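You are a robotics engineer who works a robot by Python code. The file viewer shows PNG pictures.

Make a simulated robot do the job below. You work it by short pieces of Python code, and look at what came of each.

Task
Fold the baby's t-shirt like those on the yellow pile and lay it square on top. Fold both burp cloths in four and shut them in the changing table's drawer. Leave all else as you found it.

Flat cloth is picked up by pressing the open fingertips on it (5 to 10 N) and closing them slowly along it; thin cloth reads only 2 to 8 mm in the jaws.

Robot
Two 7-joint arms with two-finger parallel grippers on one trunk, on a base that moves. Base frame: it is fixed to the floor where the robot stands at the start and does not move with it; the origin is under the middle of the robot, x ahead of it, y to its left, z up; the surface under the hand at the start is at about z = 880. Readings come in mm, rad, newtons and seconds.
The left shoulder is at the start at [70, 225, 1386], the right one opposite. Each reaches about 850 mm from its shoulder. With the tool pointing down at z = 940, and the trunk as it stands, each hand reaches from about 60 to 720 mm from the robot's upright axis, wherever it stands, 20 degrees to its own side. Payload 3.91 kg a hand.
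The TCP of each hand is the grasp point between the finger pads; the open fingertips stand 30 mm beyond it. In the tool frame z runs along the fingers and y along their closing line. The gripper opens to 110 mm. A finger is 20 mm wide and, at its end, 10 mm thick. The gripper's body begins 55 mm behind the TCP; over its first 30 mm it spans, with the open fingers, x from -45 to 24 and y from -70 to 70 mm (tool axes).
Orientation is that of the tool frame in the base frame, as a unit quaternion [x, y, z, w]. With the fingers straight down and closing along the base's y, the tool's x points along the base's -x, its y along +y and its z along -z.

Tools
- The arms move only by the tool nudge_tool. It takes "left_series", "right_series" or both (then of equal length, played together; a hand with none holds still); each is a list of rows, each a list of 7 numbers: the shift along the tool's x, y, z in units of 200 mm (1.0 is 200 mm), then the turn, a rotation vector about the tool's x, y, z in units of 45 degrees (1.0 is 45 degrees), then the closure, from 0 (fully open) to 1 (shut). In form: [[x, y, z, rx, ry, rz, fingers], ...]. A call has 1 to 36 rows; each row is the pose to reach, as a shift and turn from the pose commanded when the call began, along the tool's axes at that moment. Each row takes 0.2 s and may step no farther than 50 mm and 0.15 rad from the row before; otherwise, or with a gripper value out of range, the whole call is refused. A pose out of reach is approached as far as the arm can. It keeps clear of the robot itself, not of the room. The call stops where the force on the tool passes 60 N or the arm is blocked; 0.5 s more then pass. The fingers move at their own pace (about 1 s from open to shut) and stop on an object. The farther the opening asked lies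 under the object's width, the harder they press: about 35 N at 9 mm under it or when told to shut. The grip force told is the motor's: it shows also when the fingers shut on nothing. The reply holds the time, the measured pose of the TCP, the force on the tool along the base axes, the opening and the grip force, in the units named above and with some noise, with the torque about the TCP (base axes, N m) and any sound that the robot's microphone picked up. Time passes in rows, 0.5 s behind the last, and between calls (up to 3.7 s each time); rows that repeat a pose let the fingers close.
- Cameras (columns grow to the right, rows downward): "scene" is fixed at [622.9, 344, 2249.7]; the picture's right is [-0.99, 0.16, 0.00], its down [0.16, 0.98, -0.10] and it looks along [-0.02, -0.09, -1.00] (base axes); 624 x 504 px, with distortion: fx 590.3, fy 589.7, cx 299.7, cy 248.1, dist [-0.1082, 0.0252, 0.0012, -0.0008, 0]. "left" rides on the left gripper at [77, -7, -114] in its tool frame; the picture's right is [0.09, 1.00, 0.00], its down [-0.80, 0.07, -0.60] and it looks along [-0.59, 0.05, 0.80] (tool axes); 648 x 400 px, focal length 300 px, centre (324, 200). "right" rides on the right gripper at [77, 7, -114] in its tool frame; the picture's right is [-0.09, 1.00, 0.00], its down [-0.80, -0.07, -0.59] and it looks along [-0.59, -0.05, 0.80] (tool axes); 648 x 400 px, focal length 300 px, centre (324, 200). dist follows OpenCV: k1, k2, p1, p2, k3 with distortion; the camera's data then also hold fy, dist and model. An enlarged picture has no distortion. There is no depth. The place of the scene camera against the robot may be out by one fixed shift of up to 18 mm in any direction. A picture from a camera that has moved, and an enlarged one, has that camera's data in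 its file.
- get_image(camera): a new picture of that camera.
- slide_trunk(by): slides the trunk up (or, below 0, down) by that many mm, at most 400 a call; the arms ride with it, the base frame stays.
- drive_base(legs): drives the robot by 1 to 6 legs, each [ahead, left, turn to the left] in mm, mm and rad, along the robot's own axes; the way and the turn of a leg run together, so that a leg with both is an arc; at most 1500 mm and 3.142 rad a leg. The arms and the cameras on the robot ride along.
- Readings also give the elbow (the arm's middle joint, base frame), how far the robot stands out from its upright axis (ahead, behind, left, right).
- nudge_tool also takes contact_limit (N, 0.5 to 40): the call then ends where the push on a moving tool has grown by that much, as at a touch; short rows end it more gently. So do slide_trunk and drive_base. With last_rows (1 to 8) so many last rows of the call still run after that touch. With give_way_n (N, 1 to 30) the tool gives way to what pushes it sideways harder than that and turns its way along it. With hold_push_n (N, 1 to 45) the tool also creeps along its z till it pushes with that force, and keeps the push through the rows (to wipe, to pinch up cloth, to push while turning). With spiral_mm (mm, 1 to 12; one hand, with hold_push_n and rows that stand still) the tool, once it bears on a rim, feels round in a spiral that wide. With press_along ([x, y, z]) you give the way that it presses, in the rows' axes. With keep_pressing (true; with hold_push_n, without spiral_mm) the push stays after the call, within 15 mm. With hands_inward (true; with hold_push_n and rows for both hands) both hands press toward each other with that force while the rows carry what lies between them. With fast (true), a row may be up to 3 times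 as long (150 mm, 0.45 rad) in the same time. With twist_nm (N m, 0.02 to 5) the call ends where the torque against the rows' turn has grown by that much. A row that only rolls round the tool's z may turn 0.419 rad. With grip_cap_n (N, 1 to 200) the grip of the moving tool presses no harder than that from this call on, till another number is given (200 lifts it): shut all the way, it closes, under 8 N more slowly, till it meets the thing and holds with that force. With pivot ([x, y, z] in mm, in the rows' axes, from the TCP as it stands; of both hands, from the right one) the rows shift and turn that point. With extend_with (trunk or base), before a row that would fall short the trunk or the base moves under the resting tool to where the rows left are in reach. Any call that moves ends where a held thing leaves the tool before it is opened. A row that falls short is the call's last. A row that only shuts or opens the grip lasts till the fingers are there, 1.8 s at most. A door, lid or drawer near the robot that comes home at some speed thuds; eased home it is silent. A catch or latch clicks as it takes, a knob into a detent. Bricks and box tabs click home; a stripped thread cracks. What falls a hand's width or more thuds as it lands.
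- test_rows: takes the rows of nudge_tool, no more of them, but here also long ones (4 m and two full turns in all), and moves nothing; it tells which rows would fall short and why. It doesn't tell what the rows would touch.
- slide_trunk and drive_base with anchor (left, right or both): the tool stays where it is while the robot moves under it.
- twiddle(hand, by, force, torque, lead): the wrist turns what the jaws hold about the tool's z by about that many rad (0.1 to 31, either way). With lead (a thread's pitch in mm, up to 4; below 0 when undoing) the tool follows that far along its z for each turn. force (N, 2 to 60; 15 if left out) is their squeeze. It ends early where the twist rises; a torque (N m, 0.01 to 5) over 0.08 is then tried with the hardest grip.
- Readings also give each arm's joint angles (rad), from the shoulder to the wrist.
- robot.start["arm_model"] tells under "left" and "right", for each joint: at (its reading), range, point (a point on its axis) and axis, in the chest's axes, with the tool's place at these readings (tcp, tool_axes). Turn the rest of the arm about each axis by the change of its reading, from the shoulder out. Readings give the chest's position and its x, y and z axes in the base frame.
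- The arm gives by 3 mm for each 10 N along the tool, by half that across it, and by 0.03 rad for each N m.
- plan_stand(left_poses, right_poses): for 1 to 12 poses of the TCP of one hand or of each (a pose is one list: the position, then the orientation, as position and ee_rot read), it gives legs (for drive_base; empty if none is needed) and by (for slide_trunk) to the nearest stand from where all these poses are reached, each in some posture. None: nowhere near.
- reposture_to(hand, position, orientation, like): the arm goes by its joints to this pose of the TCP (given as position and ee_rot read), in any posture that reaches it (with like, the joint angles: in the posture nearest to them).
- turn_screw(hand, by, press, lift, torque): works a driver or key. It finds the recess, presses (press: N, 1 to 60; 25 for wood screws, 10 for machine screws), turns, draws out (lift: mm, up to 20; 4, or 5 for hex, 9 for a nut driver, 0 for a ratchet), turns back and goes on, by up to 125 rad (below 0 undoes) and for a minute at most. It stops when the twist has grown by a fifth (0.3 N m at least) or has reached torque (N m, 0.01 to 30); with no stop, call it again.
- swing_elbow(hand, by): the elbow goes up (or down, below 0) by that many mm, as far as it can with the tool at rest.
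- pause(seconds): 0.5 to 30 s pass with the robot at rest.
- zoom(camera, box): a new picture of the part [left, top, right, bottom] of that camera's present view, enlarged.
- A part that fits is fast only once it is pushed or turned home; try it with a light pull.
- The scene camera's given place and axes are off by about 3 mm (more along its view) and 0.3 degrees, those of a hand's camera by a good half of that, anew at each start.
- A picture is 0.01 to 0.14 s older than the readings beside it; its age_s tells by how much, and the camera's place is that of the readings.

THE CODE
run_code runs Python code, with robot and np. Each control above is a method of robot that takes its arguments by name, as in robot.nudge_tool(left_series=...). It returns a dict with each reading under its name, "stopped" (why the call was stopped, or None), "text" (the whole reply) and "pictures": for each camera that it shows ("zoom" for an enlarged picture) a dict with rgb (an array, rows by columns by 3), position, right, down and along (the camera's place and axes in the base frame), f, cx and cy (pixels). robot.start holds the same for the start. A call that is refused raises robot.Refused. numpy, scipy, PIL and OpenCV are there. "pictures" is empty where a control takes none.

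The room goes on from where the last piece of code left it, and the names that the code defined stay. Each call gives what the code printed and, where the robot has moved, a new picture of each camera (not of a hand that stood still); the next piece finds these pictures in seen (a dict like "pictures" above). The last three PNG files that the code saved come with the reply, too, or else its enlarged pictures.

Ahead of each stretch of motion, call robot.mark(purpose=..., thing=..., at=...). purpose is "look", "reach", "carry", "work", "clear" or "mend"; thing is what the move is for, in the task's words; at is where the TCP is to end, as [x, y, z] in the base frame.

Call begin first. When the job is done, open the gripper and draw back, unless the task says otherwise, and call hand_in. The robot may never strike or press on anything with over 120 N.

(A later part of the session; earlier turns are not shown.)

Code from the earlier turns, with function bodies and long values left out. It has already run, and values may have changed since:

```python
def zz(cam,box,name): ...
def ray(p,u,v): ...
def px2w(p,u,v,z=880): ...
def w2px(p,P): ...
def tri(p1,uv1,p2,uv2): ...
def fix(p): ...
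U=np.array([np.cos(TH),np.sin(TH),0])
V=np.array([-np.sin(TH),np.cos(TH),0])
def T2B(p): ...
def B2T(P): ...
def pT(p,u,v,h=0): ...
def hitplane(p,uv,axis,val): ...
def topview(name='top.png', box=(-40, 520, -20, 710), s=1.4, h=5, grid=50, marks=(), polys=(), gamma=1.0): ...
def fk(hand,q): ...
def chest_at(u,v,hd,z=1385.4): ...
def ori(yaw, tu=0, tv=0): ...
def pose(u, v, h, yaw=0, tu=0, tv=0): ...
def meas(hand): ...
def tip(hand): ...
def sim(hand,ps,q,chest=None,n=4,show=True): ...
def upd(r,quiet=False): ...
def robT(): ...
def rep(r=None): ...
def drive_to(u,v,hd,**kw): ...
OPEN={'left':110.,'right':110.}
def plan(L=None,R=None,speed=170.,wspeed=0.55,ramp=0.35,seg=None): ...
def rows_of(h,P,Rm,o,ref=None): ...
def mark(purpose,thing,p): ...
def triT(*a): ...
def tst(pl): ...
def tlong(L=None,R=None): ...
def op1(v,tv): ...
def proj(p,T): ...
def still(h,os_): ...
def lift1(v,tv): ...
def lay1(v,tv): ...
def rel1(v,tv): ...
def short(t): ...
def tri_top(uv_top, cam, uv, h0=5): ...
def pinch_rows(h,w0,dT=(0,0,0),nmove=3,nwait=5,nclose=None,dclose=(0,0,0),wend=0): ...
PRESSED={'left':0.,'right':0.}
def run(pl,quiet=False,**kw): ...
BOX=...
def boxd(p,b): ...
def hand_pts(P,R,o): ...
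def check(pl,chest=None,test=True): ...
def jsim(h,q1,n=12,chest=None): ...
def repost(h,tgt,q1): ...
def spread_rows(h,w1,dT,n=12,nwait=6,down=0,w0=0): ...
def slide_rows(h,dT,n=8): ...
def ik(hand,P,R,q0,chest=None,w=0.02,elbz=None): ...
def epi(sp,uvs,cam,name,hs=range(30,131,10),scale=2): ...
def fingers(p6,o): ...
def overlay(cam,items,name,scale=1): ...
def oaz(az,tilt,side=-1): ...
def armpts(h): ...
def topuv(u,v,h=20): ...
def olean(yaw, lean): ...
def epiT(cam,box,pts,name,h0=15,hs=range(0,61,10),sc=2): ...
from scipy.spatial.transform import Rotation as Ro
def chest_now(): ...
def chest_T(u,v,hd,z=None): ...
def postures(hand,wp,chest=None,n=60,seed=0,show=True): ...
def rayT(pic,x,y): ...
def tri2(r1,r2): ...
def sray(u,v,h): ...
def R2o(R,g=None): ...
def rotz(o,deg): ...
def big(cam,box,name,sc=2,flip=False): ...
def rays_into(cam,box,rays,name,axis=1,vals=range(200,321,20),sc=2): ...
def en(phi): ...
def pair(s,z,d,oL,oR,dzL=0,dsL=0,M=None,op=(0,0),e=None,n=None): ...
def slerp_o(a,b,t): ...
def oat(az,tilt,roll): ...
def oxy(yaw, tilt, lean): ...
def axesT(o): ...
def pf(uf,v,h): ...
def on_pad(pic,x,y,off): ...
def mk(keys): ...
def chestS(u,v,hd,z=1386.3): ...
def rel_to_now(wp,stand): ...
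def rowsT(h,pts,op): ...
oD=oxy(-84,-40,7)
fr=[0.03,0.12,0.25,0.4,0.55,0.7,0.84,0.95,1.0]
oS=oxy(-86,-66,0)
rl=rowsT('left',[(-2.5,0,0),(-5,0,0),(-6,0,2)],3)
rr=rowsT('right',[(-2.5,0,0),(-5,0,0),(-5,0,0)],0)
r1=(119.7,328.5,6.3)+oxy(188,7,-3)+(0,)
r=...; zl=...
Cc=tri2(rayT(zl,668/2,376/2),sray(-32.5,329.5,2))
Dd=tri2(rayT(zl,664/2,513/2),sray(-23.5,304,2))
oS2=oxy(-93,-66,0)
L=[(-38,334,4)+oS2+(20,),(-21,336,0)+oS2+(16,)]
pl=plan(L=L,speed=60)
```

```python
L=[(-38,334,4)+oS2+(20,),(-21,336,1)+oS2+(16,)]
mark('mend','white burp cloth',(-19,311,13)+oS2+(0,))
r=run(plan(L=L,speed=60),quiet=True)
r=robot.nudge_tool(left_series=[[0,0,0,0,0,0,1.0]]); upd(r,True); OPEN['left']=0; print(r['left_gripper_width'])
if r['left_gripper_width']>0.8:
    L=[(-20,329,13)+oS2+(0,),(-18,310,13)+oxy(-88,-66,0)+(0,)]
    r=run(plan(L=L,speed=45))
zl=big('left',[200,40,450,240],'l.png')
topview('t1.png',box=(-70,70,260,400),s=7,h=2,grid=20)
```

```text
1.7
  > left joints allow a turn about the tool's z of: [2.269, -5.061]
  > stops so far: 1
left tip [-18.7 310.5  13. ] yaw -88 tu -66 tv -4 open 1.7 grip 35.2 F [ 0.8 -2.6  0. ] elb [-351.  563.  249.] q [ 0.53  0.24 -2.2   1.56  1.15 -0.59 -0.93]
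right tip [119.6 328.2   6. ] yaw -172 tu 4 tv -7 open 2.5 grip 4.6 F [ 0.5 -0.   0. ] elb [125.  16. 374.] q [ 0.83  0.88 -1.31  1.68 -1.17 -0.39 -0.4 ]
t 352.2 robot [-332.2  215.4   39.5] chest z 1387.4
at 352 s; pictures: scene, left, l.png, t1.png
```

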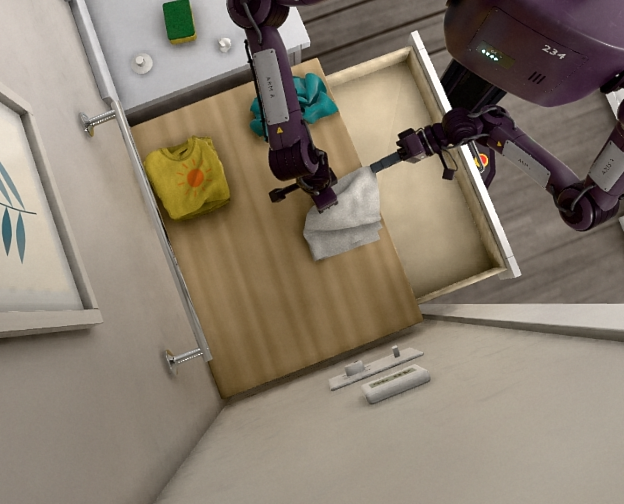

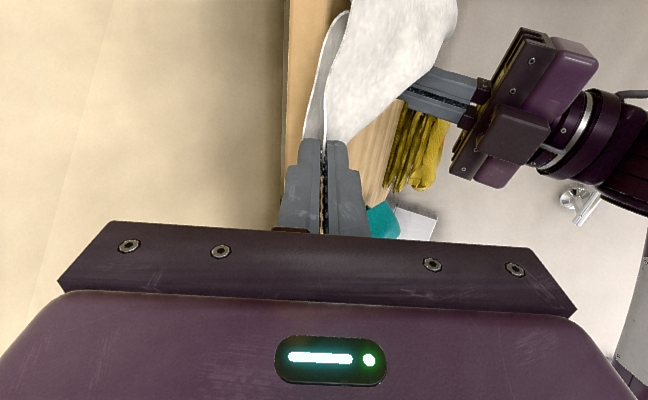

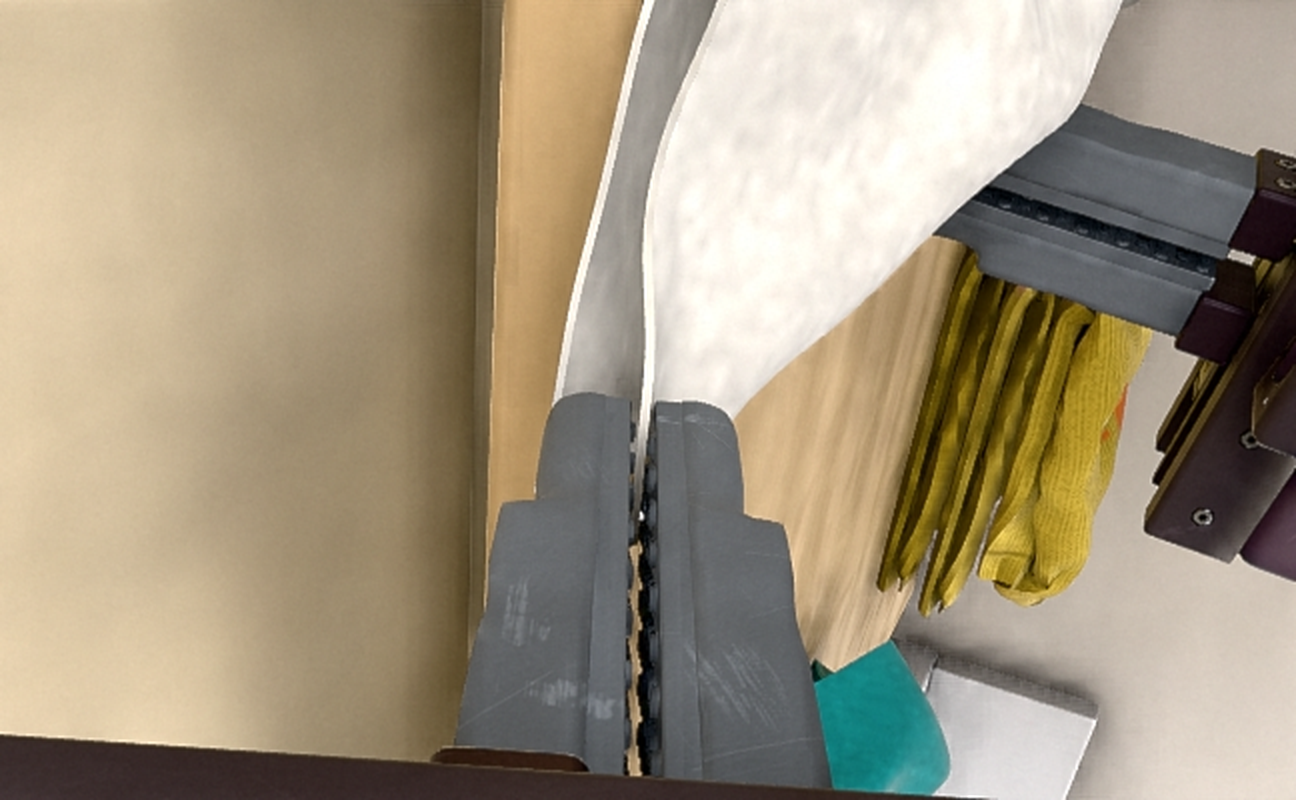

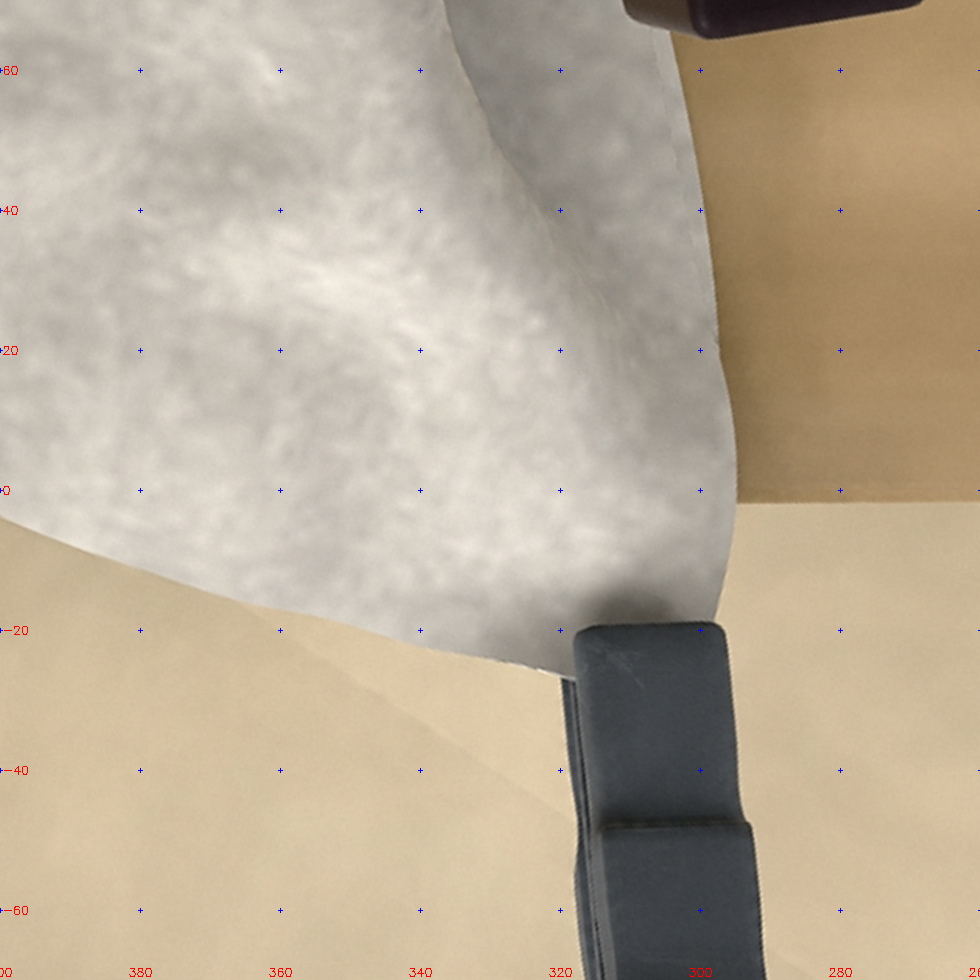

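```python
import inspect
print(rep())
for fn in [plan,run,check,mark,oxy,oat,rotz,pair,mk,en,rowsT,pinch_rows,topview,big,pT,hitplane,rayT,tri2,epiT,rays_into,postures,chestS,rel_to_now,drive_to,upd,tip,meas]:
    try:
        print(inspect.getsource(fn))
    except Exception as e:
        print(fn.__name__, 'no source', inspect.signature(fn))
print(BOX)
```

```text
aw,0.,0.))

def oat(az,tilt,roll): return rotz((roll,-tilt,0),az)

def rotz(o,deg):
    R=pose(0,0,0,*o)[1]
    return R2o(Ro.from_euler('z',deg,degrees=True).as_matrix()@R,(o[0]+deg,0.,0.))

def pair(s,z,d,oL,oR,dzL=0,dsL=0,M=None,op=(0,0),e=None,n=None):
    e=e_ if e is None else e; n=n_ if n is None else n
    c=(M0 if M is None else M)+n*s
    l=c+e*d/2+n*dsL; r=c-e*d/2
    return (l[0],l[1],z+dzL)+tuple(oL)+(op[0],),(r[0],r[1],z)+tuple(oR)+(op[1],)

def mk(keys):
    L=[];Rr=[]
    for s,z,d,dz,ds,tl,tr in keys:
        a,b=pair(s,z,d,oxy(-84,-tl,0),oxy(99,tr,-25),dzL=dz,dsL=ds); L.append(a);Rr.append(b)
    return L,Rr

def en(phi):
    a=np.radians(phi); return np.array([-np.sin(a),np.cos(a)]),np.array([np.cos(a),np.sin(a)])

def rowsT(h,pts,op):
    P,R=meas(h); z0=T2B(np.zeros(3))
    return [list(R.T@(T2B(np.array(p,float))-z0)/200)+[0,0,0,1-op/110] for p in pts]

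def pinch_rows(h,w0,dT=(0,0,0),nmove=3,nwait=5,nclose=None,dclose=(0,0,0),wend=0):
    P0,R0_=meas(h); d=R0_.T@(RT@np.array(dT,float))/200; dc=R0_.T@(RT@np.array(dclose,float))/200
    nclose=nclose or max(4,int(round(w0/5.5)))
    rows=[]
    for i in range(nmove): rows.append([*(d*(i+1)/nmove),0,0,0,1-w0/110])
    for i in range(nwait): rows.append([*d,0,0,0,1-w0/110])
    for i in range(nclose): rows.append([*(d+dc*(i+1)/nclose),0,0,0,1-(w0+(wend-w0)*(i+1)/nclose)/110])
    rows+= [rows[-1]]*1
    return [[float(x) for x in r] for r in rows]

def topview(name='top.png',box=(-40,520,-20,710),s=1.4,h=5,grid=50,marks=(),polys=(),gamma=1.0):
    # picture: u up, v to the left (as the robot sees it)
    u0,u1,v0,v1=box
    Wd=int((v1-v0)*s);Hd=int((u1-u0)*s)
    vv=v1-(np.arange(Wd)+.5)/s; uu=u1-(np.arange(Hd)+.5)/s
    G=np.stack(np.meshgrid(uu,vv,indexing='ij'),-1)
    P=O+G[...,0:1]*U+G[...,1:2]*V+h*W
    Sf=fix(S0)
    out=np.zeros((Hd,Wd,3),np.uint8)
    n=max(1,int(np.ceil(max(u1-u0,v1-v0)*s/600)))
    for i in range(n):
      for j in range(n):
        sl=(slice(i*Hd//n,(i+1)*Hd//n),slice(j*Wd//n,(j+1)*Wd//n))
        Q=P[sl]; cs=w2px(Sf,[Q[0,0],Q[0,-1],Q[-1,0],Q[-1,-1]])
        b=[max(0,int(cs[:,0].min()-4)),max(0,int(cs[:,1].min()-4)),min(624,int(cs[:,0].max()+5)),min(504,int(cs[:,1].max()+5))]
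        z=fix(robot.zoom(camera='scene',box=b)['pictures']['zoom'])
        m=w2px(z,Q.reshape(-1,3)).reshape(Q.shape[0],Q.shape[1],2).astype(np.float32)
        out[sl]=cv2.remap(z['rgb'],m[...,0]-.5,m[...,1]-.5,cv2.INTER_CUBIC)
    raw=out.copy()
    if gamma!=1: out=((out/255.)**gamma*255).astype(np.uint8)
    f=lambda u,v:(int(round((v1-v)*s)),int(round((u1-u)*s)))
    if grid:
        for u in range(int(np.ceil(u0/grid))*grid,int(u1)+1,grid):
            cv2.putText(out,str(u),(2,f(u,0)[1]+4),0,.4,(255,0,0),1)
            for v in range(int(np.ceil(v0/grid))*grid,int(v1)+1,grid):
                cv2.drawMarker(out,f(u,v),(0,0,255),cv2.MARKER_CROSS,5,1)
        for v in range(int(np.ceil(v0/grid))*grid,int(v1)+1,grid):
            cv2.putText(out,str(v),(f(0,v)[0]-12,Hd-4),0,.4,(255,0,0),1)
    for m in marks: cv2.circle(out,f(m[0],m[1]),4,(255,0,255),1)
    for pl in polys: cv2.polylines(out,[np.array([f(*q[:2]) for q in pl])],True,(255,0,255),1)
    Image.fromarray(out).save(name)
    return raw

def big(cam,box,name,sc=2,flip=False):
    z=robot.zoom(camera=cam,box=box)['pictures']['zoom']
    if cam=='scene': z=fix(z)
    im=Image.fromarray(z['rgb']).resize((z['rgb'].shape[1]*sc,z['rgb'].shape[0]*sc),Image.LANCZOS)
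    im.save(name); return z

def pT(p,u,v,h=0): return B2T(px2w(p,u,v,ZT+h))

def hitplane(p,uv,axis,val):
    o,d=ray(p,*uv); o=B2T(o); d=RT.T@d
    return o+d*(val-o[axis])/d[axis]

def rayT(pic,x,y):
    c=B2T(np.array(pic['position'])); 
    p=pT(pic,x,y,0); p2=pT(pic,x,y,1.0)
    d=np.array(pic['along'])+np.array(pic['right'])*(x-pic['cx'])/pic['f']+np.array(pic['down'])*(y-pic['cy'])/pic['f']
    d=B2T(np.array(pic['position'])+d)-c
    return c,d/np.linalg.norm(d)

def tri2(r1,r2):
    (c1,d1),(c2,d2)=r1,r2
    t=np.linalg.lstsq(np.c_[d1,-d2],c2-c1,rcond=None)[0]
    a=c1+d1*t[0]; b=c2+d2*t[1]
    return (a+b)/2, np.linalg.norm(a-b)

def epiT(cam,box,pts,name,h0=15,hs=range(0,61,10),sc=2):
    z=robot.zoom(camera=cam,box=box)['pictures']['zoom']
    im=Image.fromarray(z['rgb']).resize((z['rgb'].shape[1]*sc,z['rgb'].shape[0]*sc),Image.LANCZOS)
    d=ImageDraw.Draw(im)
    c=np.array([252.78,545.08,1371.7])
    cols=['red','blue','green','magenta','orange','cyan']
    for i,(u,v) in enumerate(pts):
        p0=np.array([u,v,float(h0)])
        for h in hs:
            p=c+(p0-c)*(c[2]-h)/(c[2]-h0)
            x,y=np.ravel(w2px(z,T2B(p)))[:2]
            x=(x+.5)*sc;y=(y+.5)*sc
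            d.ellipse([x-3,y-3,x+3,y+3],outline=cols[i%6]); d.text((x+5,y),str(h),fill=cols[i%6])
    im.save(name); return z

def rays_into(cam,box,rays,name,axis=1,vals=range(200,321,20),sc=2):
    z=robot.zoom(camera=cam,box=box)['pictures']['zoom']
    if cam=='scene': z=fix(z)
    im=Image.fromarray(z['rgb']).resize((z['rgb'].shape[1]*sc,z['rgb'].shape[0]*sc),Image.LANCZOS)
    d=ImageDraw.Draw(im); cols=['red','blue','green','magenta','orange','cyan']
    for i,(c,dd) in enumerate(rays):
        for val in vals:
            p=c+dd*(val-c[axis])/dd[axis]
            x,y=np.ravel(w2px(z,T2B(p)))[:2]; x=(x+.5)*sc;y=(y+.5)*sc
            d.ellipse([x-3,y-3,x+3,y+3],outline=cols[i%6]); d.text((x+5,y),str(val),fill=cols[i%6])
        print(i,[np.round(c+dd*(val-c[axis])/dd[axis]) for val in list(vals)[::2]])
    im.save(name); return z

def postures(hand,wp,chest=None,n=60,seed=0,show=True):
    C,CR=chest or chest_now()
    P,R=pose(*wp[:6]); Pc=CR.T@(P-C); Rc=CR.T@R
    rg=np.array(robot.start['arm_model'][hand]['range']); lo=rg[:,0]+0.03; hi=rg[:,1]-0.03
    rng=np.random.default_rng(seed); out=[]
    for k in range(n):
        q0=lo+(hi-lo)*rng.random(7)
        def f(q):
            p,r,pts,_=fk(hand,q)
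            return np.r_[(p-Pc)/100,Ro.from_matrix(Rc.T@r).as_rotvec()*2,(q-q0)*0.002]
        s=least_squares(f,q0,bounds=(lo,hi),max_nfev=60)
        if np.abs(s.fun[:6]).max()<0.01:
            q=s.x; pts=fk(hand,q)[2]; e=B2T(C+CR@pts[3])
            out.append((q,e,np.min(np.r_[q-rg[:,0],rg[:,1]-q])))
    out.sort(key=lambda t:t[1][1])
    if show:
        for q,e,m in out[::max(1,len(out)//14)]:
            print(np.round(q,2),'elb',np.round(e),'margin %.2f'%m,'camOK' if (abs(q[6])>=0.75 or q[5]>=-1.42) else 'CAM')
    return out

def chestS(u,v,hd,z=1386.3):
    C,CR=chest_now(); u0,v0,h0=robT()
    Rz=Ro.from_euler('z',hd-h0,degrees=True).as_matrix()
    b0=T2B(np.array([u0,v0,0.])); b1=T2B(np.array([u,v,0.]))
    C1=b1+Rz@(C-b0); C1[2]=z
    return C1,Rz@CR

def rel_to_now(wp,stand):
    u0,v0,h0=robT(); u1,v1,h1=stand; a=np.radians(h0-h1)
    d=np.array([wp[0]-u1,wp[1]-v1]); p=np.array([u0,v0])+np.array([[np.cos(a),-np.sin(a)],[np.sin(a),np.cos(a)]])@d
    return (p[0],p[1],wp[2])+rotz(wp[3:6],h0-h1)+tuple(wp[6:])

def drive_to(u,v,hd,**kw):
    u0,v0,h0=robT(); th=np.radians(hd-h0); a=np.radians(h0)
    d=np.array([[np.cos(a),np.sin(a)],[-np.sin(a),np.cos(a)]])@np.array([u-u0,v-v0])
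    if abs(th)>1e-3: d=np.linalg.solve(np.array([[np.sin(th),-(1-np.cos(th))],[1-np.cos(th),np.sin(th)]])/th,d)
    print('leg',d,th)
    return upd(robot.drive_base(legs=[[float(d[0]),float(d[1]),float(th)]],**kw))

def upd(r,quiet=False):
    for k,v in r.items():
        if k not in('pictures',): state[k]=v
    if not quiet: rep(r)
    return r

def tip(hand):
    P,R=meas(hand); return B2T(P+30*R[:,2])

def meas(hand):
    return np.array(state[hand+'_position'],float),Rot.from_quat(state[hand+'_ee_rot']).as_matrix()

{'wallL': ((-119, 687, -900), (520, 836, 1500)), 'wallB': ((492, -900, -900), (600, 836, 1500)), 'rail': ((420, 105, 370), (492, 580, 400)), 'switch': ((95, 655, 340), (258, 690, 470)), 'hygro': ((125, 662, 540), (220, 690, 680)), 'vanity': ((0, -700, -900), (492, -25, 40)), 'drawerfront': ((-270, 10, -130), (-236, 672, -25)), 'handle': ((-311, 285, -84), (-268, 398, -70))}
at 352 s; pictures: none, as the robot has not moved
```

```python
rep()
```

```text
left tip [-18.7 310.5  13. ] yaw -88 tu -66 tv -4 open 1.7 grip 35.2 F [ 0.8 -2.6  0. ] elb [-351.  563.  249.] q [ 0.53  0.24 -2.2   1.56  1.15 -0.59 -0.93]
right tip [119.6 328.2   6. ] yaw -172 tu 4 tv -7 open 2.5 grip 4.6 F [ 0.5 -0.   0. ] elb [125.  16. 374.] q [ 0.83  0.88 -1.31  1.68 -1.17 -0.39 -0.4 ]
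t 352.2 robot [-332.2  215.4   39.5] chest z 1387.4
at 352 s; pictures: none, as the robot has not moved
```

```python
topview('top.png',box=(-330,500,-20,710),s=1.2,h=5)
zl=big('left',[0,0,648,400],'l.png'); zr=big('right',[0,0,648,400],'r.png')
```

```text
at 352 s; pictures: top.png, l.png, r.png
```

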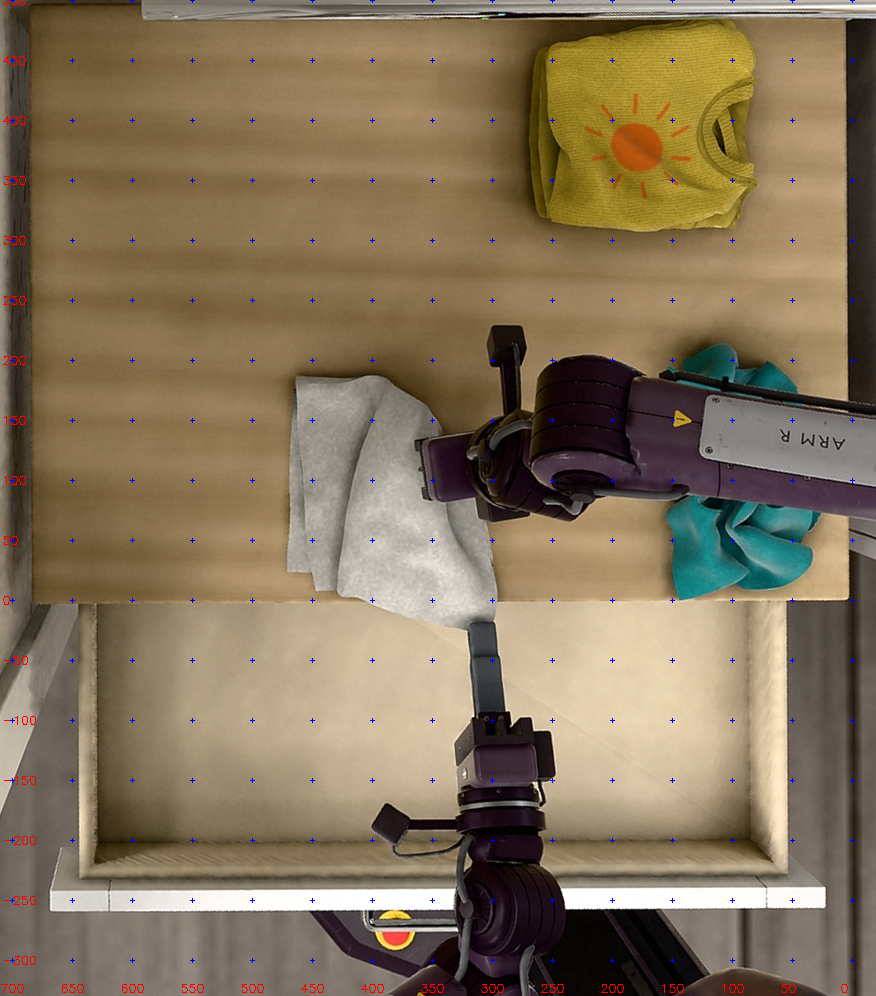

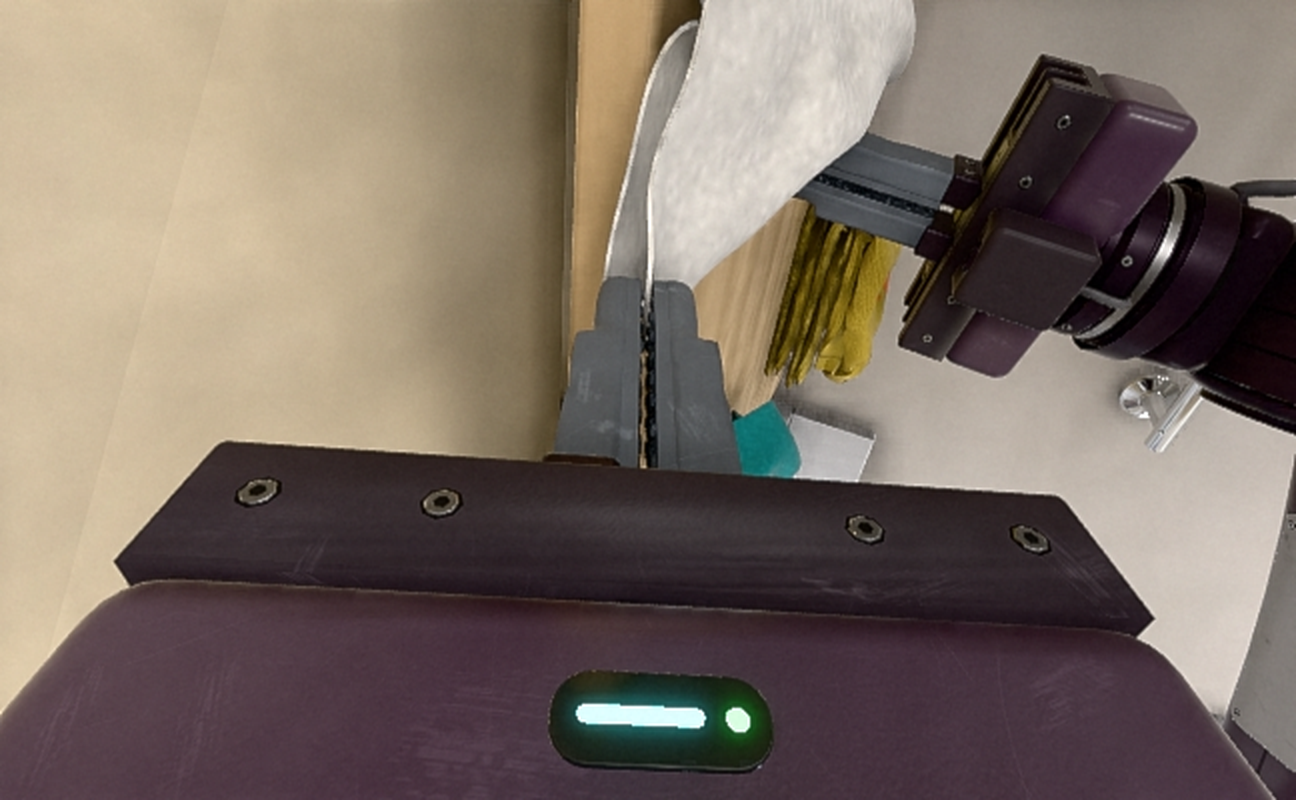

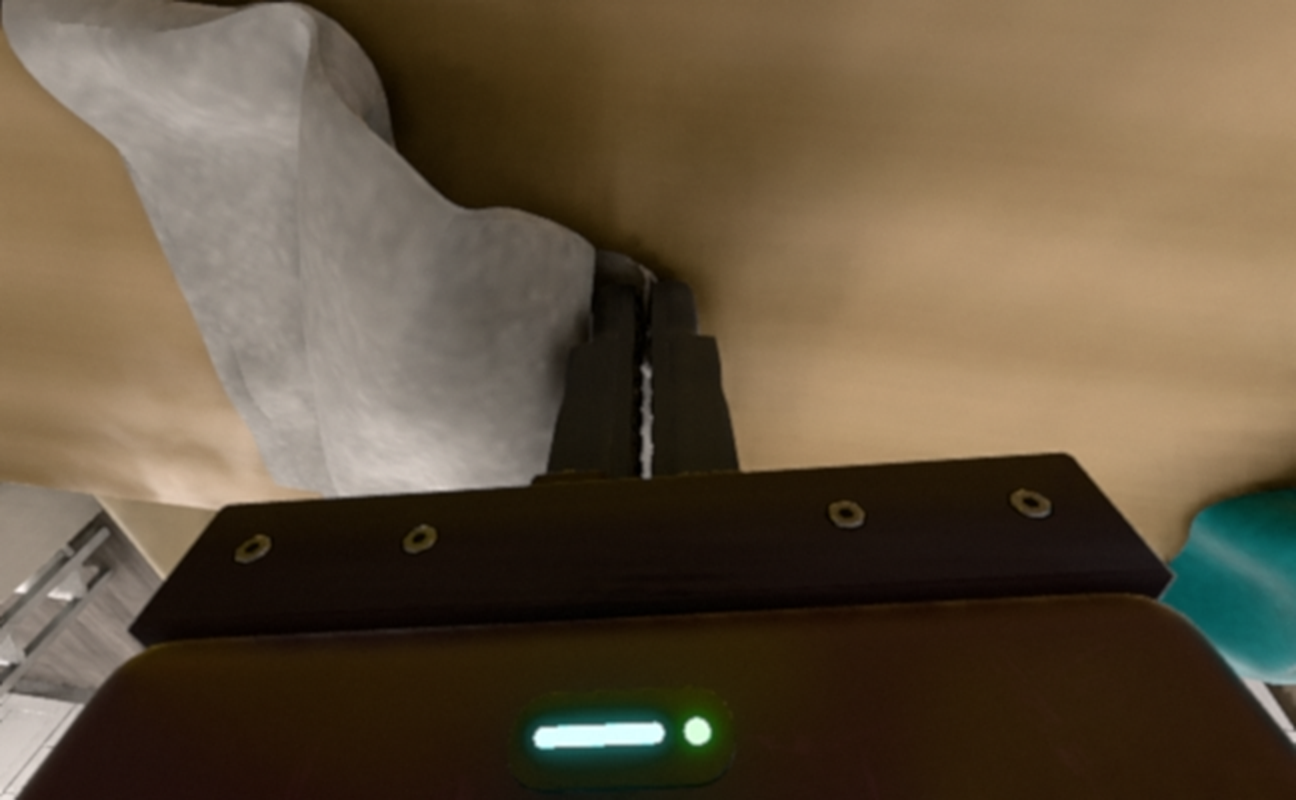

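```python
oN=oxy(-88,-66,0)
W_=[(-20,310.5,15)+oN+(9,),(-30,310.5,17)+oN+(13,),(-46,311,14)+oN+(20,),(-50,311,4)+oN+(26,)]
pl=plan(L=W_,speed=60,seg=[0.6,0.4,0.4,0.4])
if check(pl):
    mark('reach','white burp cloth',(-4,311,1)+oN)
    run(pl)
    zl=big('left',[174,20,474,250],'l.png')
    topview('top.png',box=(-80,220,250,500),s=3,h=5,grid=20)
```

```text
left 11 rows; err [0. 0.] table 1000000000 {'drawerfront': (46, 'hand', 10)} end elbow [-375.  559.  242.] q [ 0.45  0.29 -2.19  1.57  1.2  -0.51 -0.98]
between arms (150, 'hand', 'hand', 0)
every row is in reach
  > left joints allow a turn about the tool's z of: [2.094, -5.061]
  > stops so far: 1
left tip [-49.9 310.8   3.8] yaw -88 tu -66 tv -5 open 25.3 grip 0.1 F [ 2.4 -2.  -0.3] elb [-392.  556.  238.] q [ 0.4   0.31 -2.12  1.57  1.17 -0.46 -1.02]
right tip [119.5 328.1   6.2] yaw -172 tu 4 tv -7 open 2.5 grip 5.1 F [ 0.7  0.2 -0.1] elb [125.  16. 375.] q [ 0.83  0.88 -1.31  1.68 -1.17 -0.39 -0.4 ]
t 354.9 robot [-332.2  215.4   39.5] chest z 1387.5
at 355 s; pictures: scene, left, l.png, top.png
```

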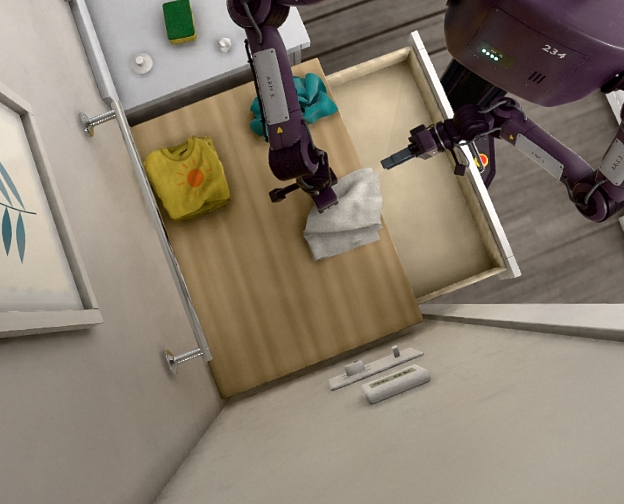

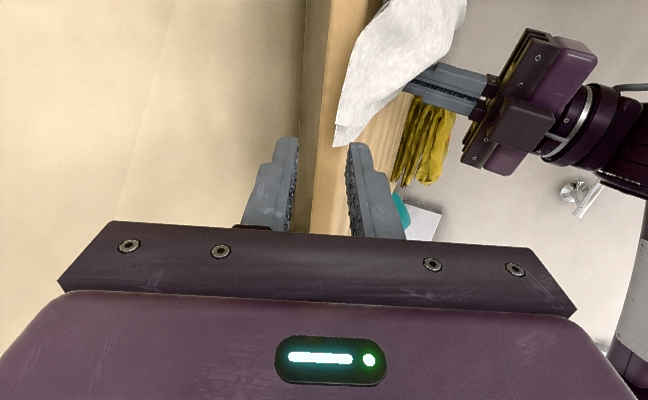

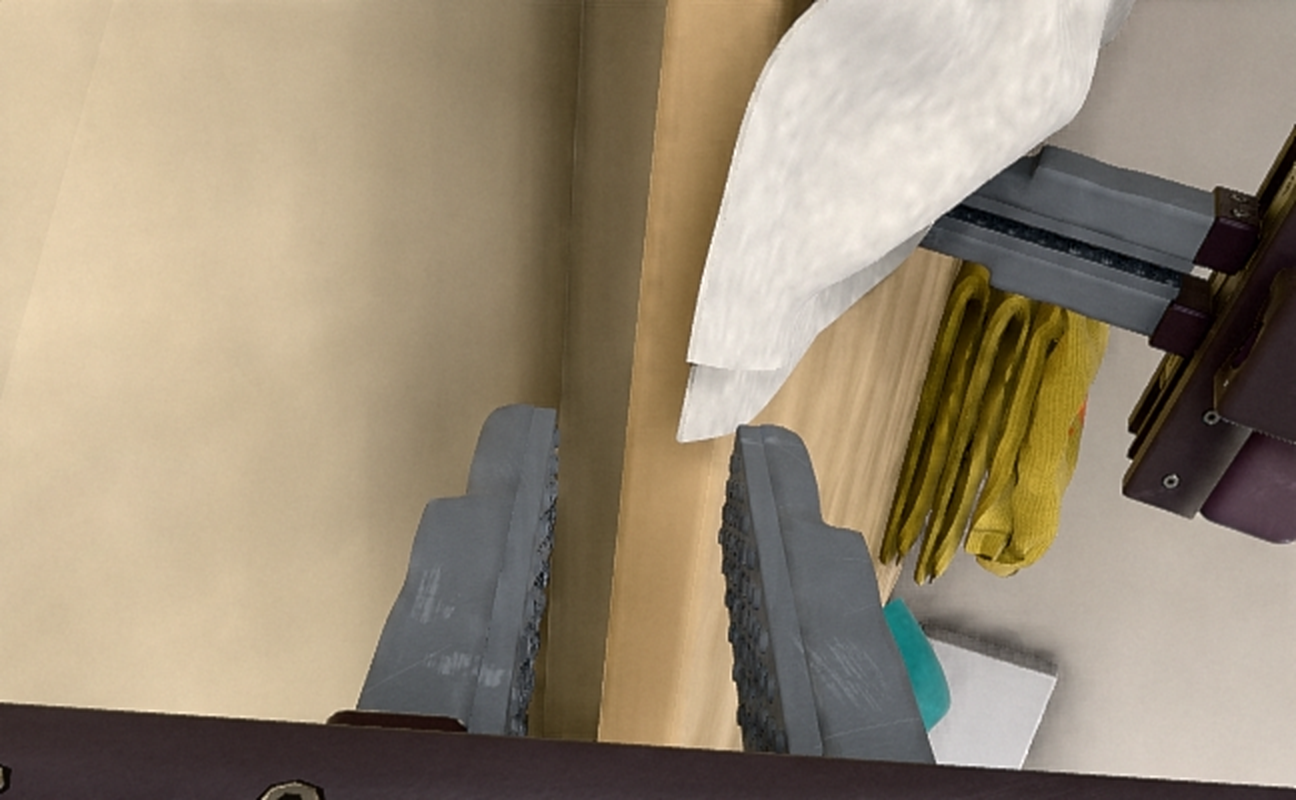

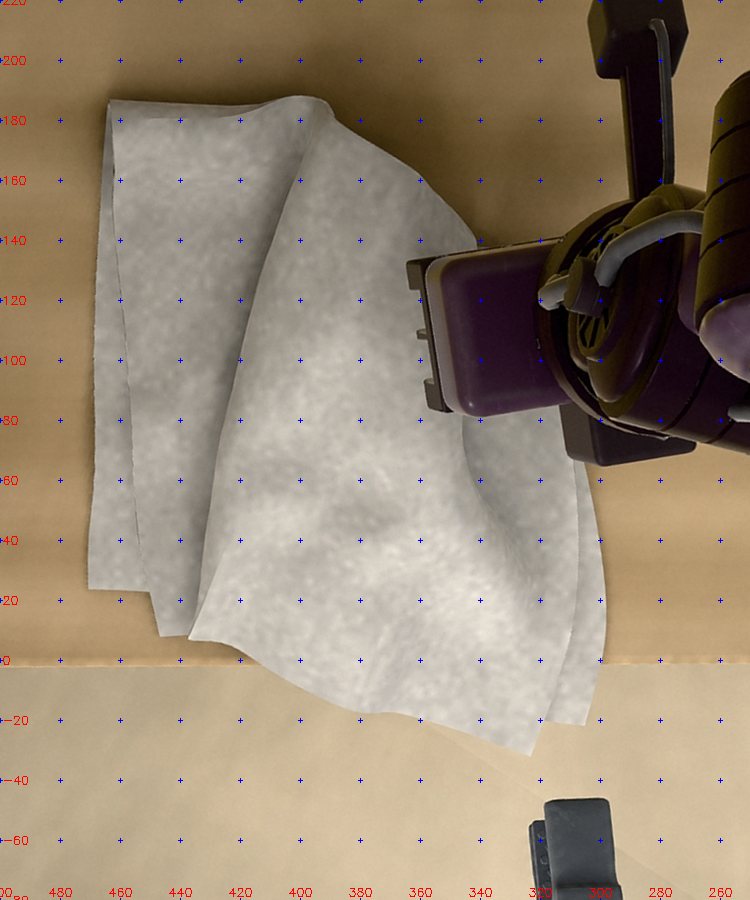

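```python
for nm,px,uv in [('upper',(686,361),(-32,323)),('lower',(677,441),(-22,305))]:
    print(nm,tri2(rayT(zl,px[0]/2,px[1]/2),sray(uv[0],uv[1],5)))
oC=rotz(oxy(-90,-66,0),35); print(oC,axesT(oC))
W_=[(-42,303,2)+oC+(28,),(-7,327,1)+oC+(28,)]
pl=plan(L=W_,speed=60)
check(pl)
def rot_u(o,deg):
    R=pose(0,0,0,*o)[1]; return R2o(Ro.from_rotvec(U*np.radians(deg)).as_matrix()@R,o)
for a in (30,45,60):
    o=rot_u(oC,-a); print(a,o,axesT(o))
```

```text
upper (array([-32.94, 322.28,   0.43]), np.float64(0.04200975056246084))
lower (array([-23.53, 303.69,  -2.68]), np.float64(0.07931169888330686))
(np.float64(-55.0), np.float64(-54.06), np.float64(-37.86)) [array([-0.57,  0.82,  0.  ]), array([0.33, 0.23, 0.91]), array([ 0.75,  0.52, -0.41])]
left 11 rows; err [0. 0.] table 1000000000 {'drawerfront': (44, 'hand', 1)} end elbow [-438.  335.  225.] q [-0.28 -0.14 -1.24  1.21  1.16 -0.01 -1.4 ]
between arms (120, 'hand', 'hand', 10)
every row is in reach
30 (np.float64(-40.23), np.float64(-49.41), np.float64(-16.54)) [array([-0.57,  0.71, -0.41]), array([0.33, 0.66, 0.67]), array([ 0.75,  0.25, -0.61])]
45 (np.float64(-33.39), np.float64(-48.54), np.float64(-5.38)) [array([-0.57,  0.58, -0.58]), array([0.33, 0.81, 0.48]), array([ 0.75,  0.08, -0.66])]
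60 (np.float64(-26.63), np.float64(-48.56), np.float64(5.86)) [array([-0.57,  0.41, -0.71]), array([0.33, 0.91, 0.25]), array([ 0.75, -0.09, -0.66])]
at 355 s; pictures: scene
```

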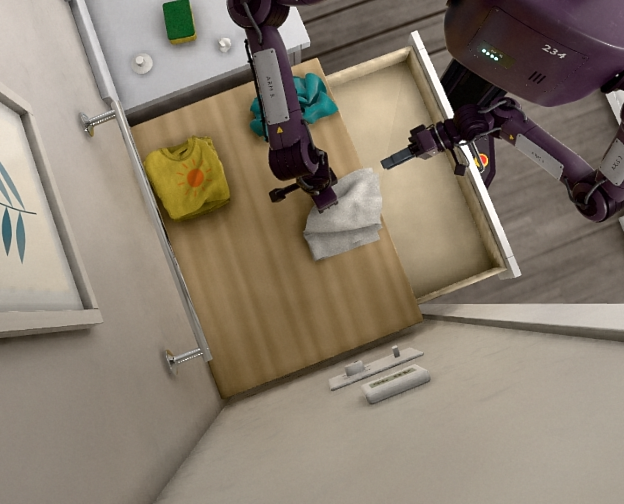

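```python
W_=[(-41,304,0)+slerp_o(oN,oC,0.9)+(29,),(-8,326,0)+oC+(29,)]
pl=plan(L=W_,speed=60)
if check(pl):
    mark('reach','white burp cloth',W_[-1])
    run(pl)
    zl=big('left',[174,20,474,250],'l.png')
    topview('top.png',box=(-80,120,250,450),s=4,h=5,grid=20)
```

```text
left 10 rows; err [0. 0.] table 1000000000 {'drawerfront': (44, 'hand', 1)} end elbow [-434.  341.  223.] q [-0.25 -0.13 -1.28  1.19  1.19 -0.04 -1.37]
between arms (121, 'hand', 'hand', 9)
every row is in reach
  > left joints allow a turn about the tool's z of: [1.745, -0.175]
  > stops so far: 1
left tip [ -8.3 325.7   0.5] yaw -55 tu -62 tv -52 open 28.4 grip 0.0 F [ 0.4 -1.7 -0.9] elb [-414.  371.  215.] q [-0.11 -0.11 -1.49  1.15  1.32 -0.23 -1.26]
right tip [119.4 328.2   6.3] yaw -172 tu 4 tv -7 open 2.5 grip 4.9 F [ 1.   0.5 -0.5] elb [125.  16. 374.] q [ 0.83  0.87 -1.31  1.68 -1.17 -0.39 -0.4 ]
t 357.4 robot [-332.2  215.4   39.5] chest z 1387.2
at 357 s; pictures: scene, left, l.png, top.png
```

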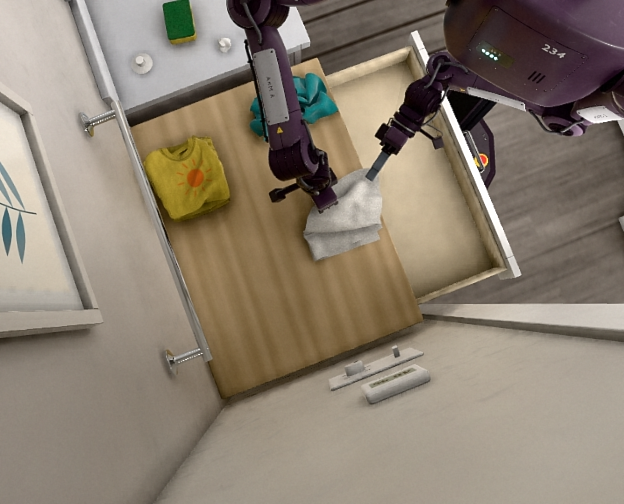

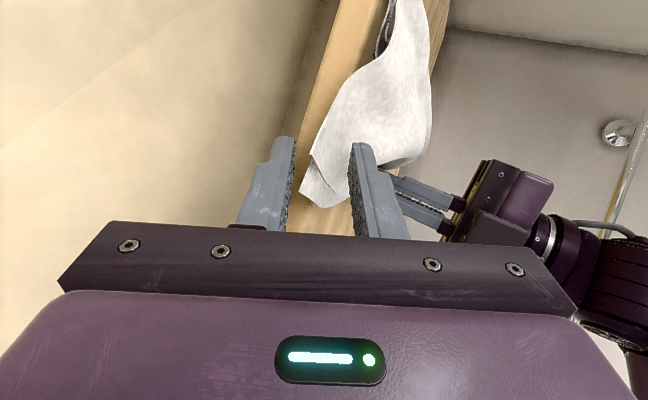

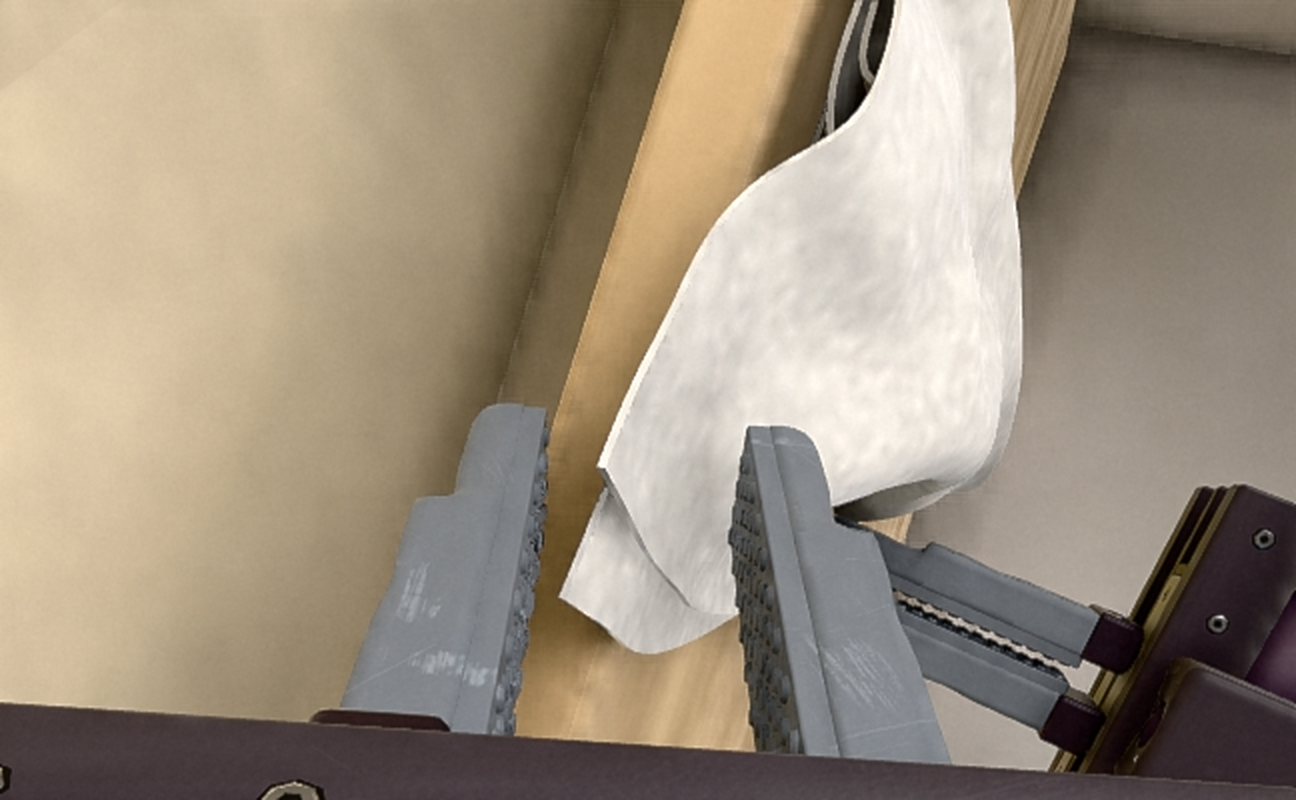

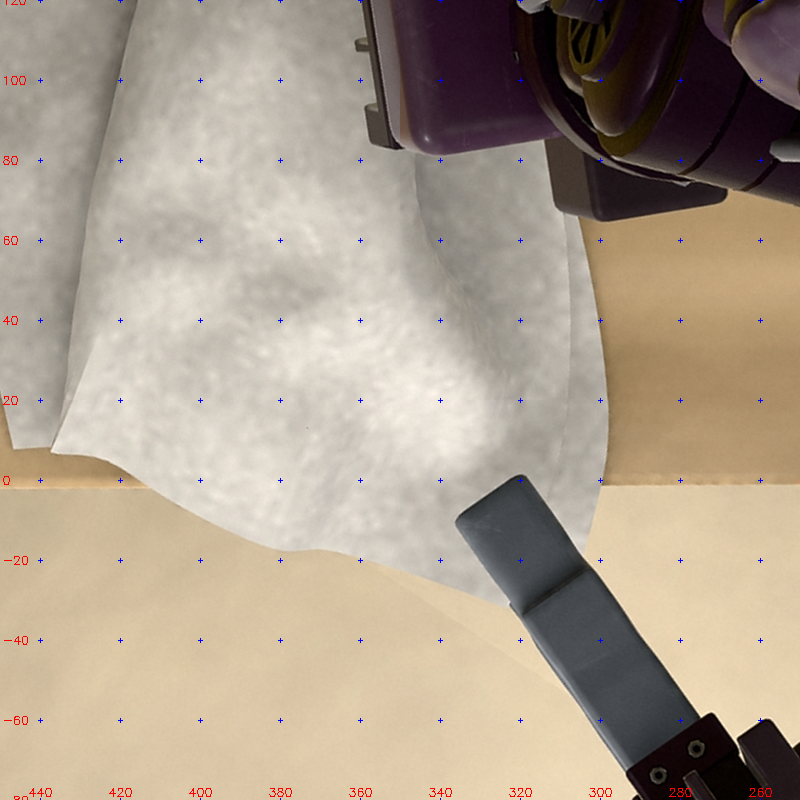

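```python
rows=rowsT('left',[(0,0,1),(0,0,2.5),(0,0,4)],0)
rows[0][6]=1-20/110; rows[1][6]=1-11/110; rows[2][6]=1.0
rows+= [rows[-1]]*3
r=robot.nudge_tool(left_series=[[float(x) for x in q] for q in rows]); upd(r); OPEN['left']=0
zl=big('left',[174,20,474,250],'l.png')
```

```text
> left joints allow a turn about the tool's z of: [1.745, -0.175]
  > stops so far: 1
left tip [ -7.7 326.6   5.9] yaw -55 tu -62 tv -53 open 2.7 grip 35.2 F [ 2.2 -0.4  3.7] elb [-419.  364.  216.] q [-0.14 -0.11 -1.45  1.17  1.31 -0.19 -1.29]
right tip [119.4 328.1   6.1] yaw -172 tu 4 tv -7 open 2.5 grip 5.0 F [ 0.8  0.5 -0.5] elb [125.  16. 374.] q [ 0.83  0.87 -1.31  1.68 -1.17 -0.39 -0.4 ]
t 359.1 robot [-332.2  215.4   39.5] chest z 1387.3
at 359 s; pictures: scene, left, l.png
```

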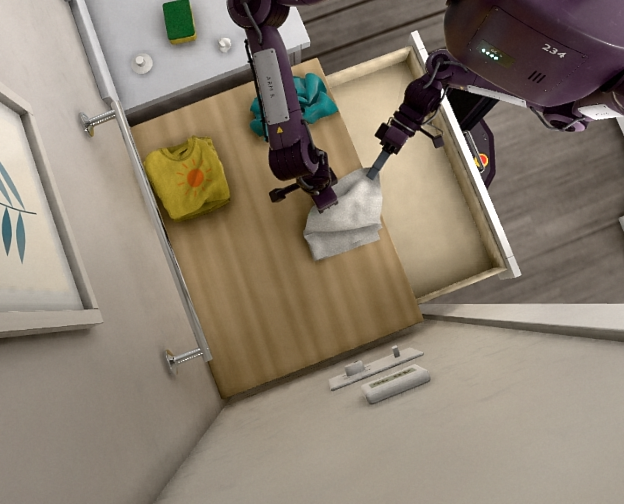

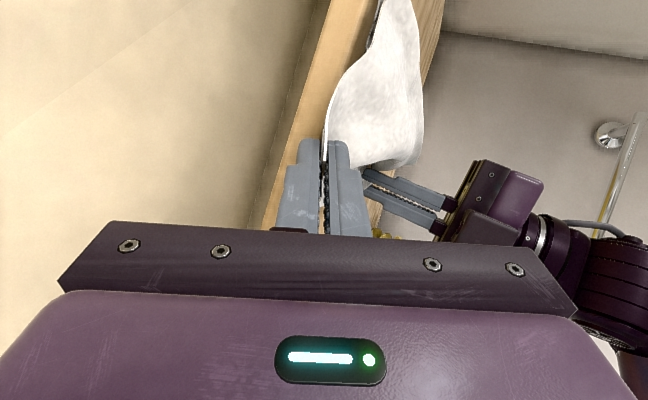

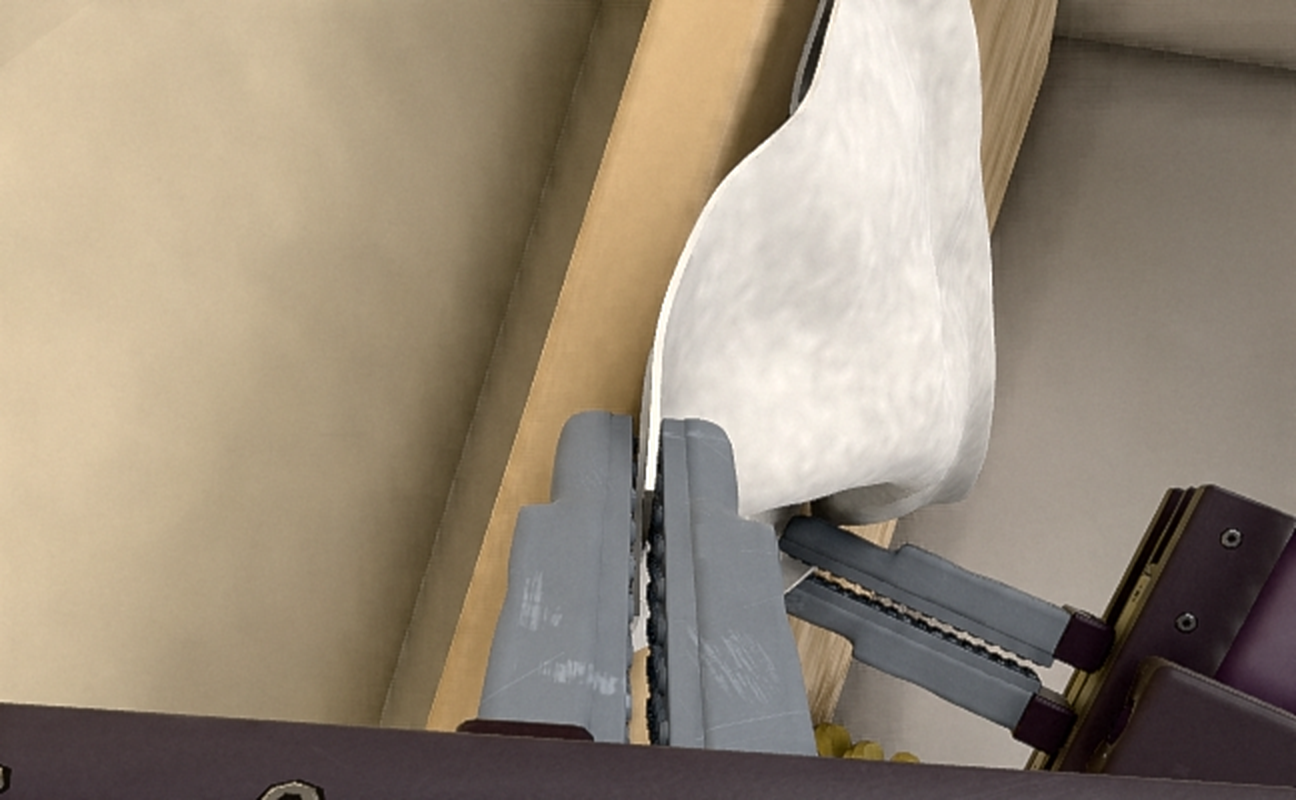

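```python
def rot_v(o,deg):
    R=pose(0,0,0,*o)[1]; return R2o(Ro.from_rotvec(V*np.radians(deg)).as_matrix()@R,o)
def oLw(alpha,lean): return rot_v(rot_u(oC,-alpha),lean)
print(axesT(oLw(50,23)))
def oRw(tilt,lean=-3,yaw=184): return oxy(yaw,tilt,lean)
print(axesT(oRw(45,5)),axesT(oRw(45,-3)))
FL=-110; VA=405
def dk(s,z,d,al,ln,tr,lr,uf=-38,op=0,dzL=0,dsL=0):
    return (uf-d,VA+s+dsL,FL+z+dzL)+oLw(al,ln)+(op,),(uf,VA+s,FL+z)+oRw(tr,lr)+(op,)
lift=[((-22,335,60)+oLw(20,0)+(0,),(110,335,60)+oRw(18)+(0,)),
      ((-50,365,170)+oLw(45,0)+(0,),(85,365,170)+oRw(32)+(0,)),
      ((-105,385,235)+oLw(55,0)+(0,),(30,385,235)+oRw(36)+(0,)),
      ((-160,385,215)+oLw(55,0)+(0,),(-25,385,215)+oRw(34)+(0,)),
      dk(-25,275,135,60,0,28,-3)]
lay=[dk(-14,233,140,60,0,25,-3),dk(18,203,140,62,0,22,-3),dk(85,145,140,65,5,20,-3),dk(138,112,140,65,8,20,0),dk(118,94,140,60,12,28,2),dk(70,66,140,55,20,38,4),dk(38,44,140,50,25,45,5)]
Lw=[a for a,b in lift+lay]; Rw=[b for a,b in lift+lay]
pl=plan(L=Lw,R=Rw,speed=130)
check(pl)
```

```text
[array([-0.77,  0.53, -0.35]), array([0.47, 0.85, 0.25]), array([ 0.43,  0.03, -0.9 ])]
[array([1.  , 0.01, 0.06]), array([ 0.05, -0.71, -0.71]), array([ 0.04,  0.71, -0.7 ])] [array([ 0.99,  0.11, -0.04]), array([ 0.05, -0.71, -0.71]), array([-0.1 ,  0.7 , -0.71])]
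left 32 rows; err [51.1  6.6] table 1000000000 {'drawerfront': (16, 'hand', 31), 'handle': (62, 'hand', 31)} end elbow [-380.  690.  367.] q [ 1.    0.67 -2.33  1.96  0.04 -0.86  0.92]
right 32 rows; err [0. 0.] table 22 {} end elbow [ 84.  33. 306.] q [ 0.61  0.69 -1.84  1.66  0.26 -0.42 -0.75]
between arms (92, 'hand', 'hand', 31)
left hand would fall short: row 8, 9, 10, 11, 12, 13, 14, 15, 16, 17, 18 (row 8: the arm would meet the robot's body; short by 18.0 mm and 0.07 rad
at 359 s; pictures: scene
```

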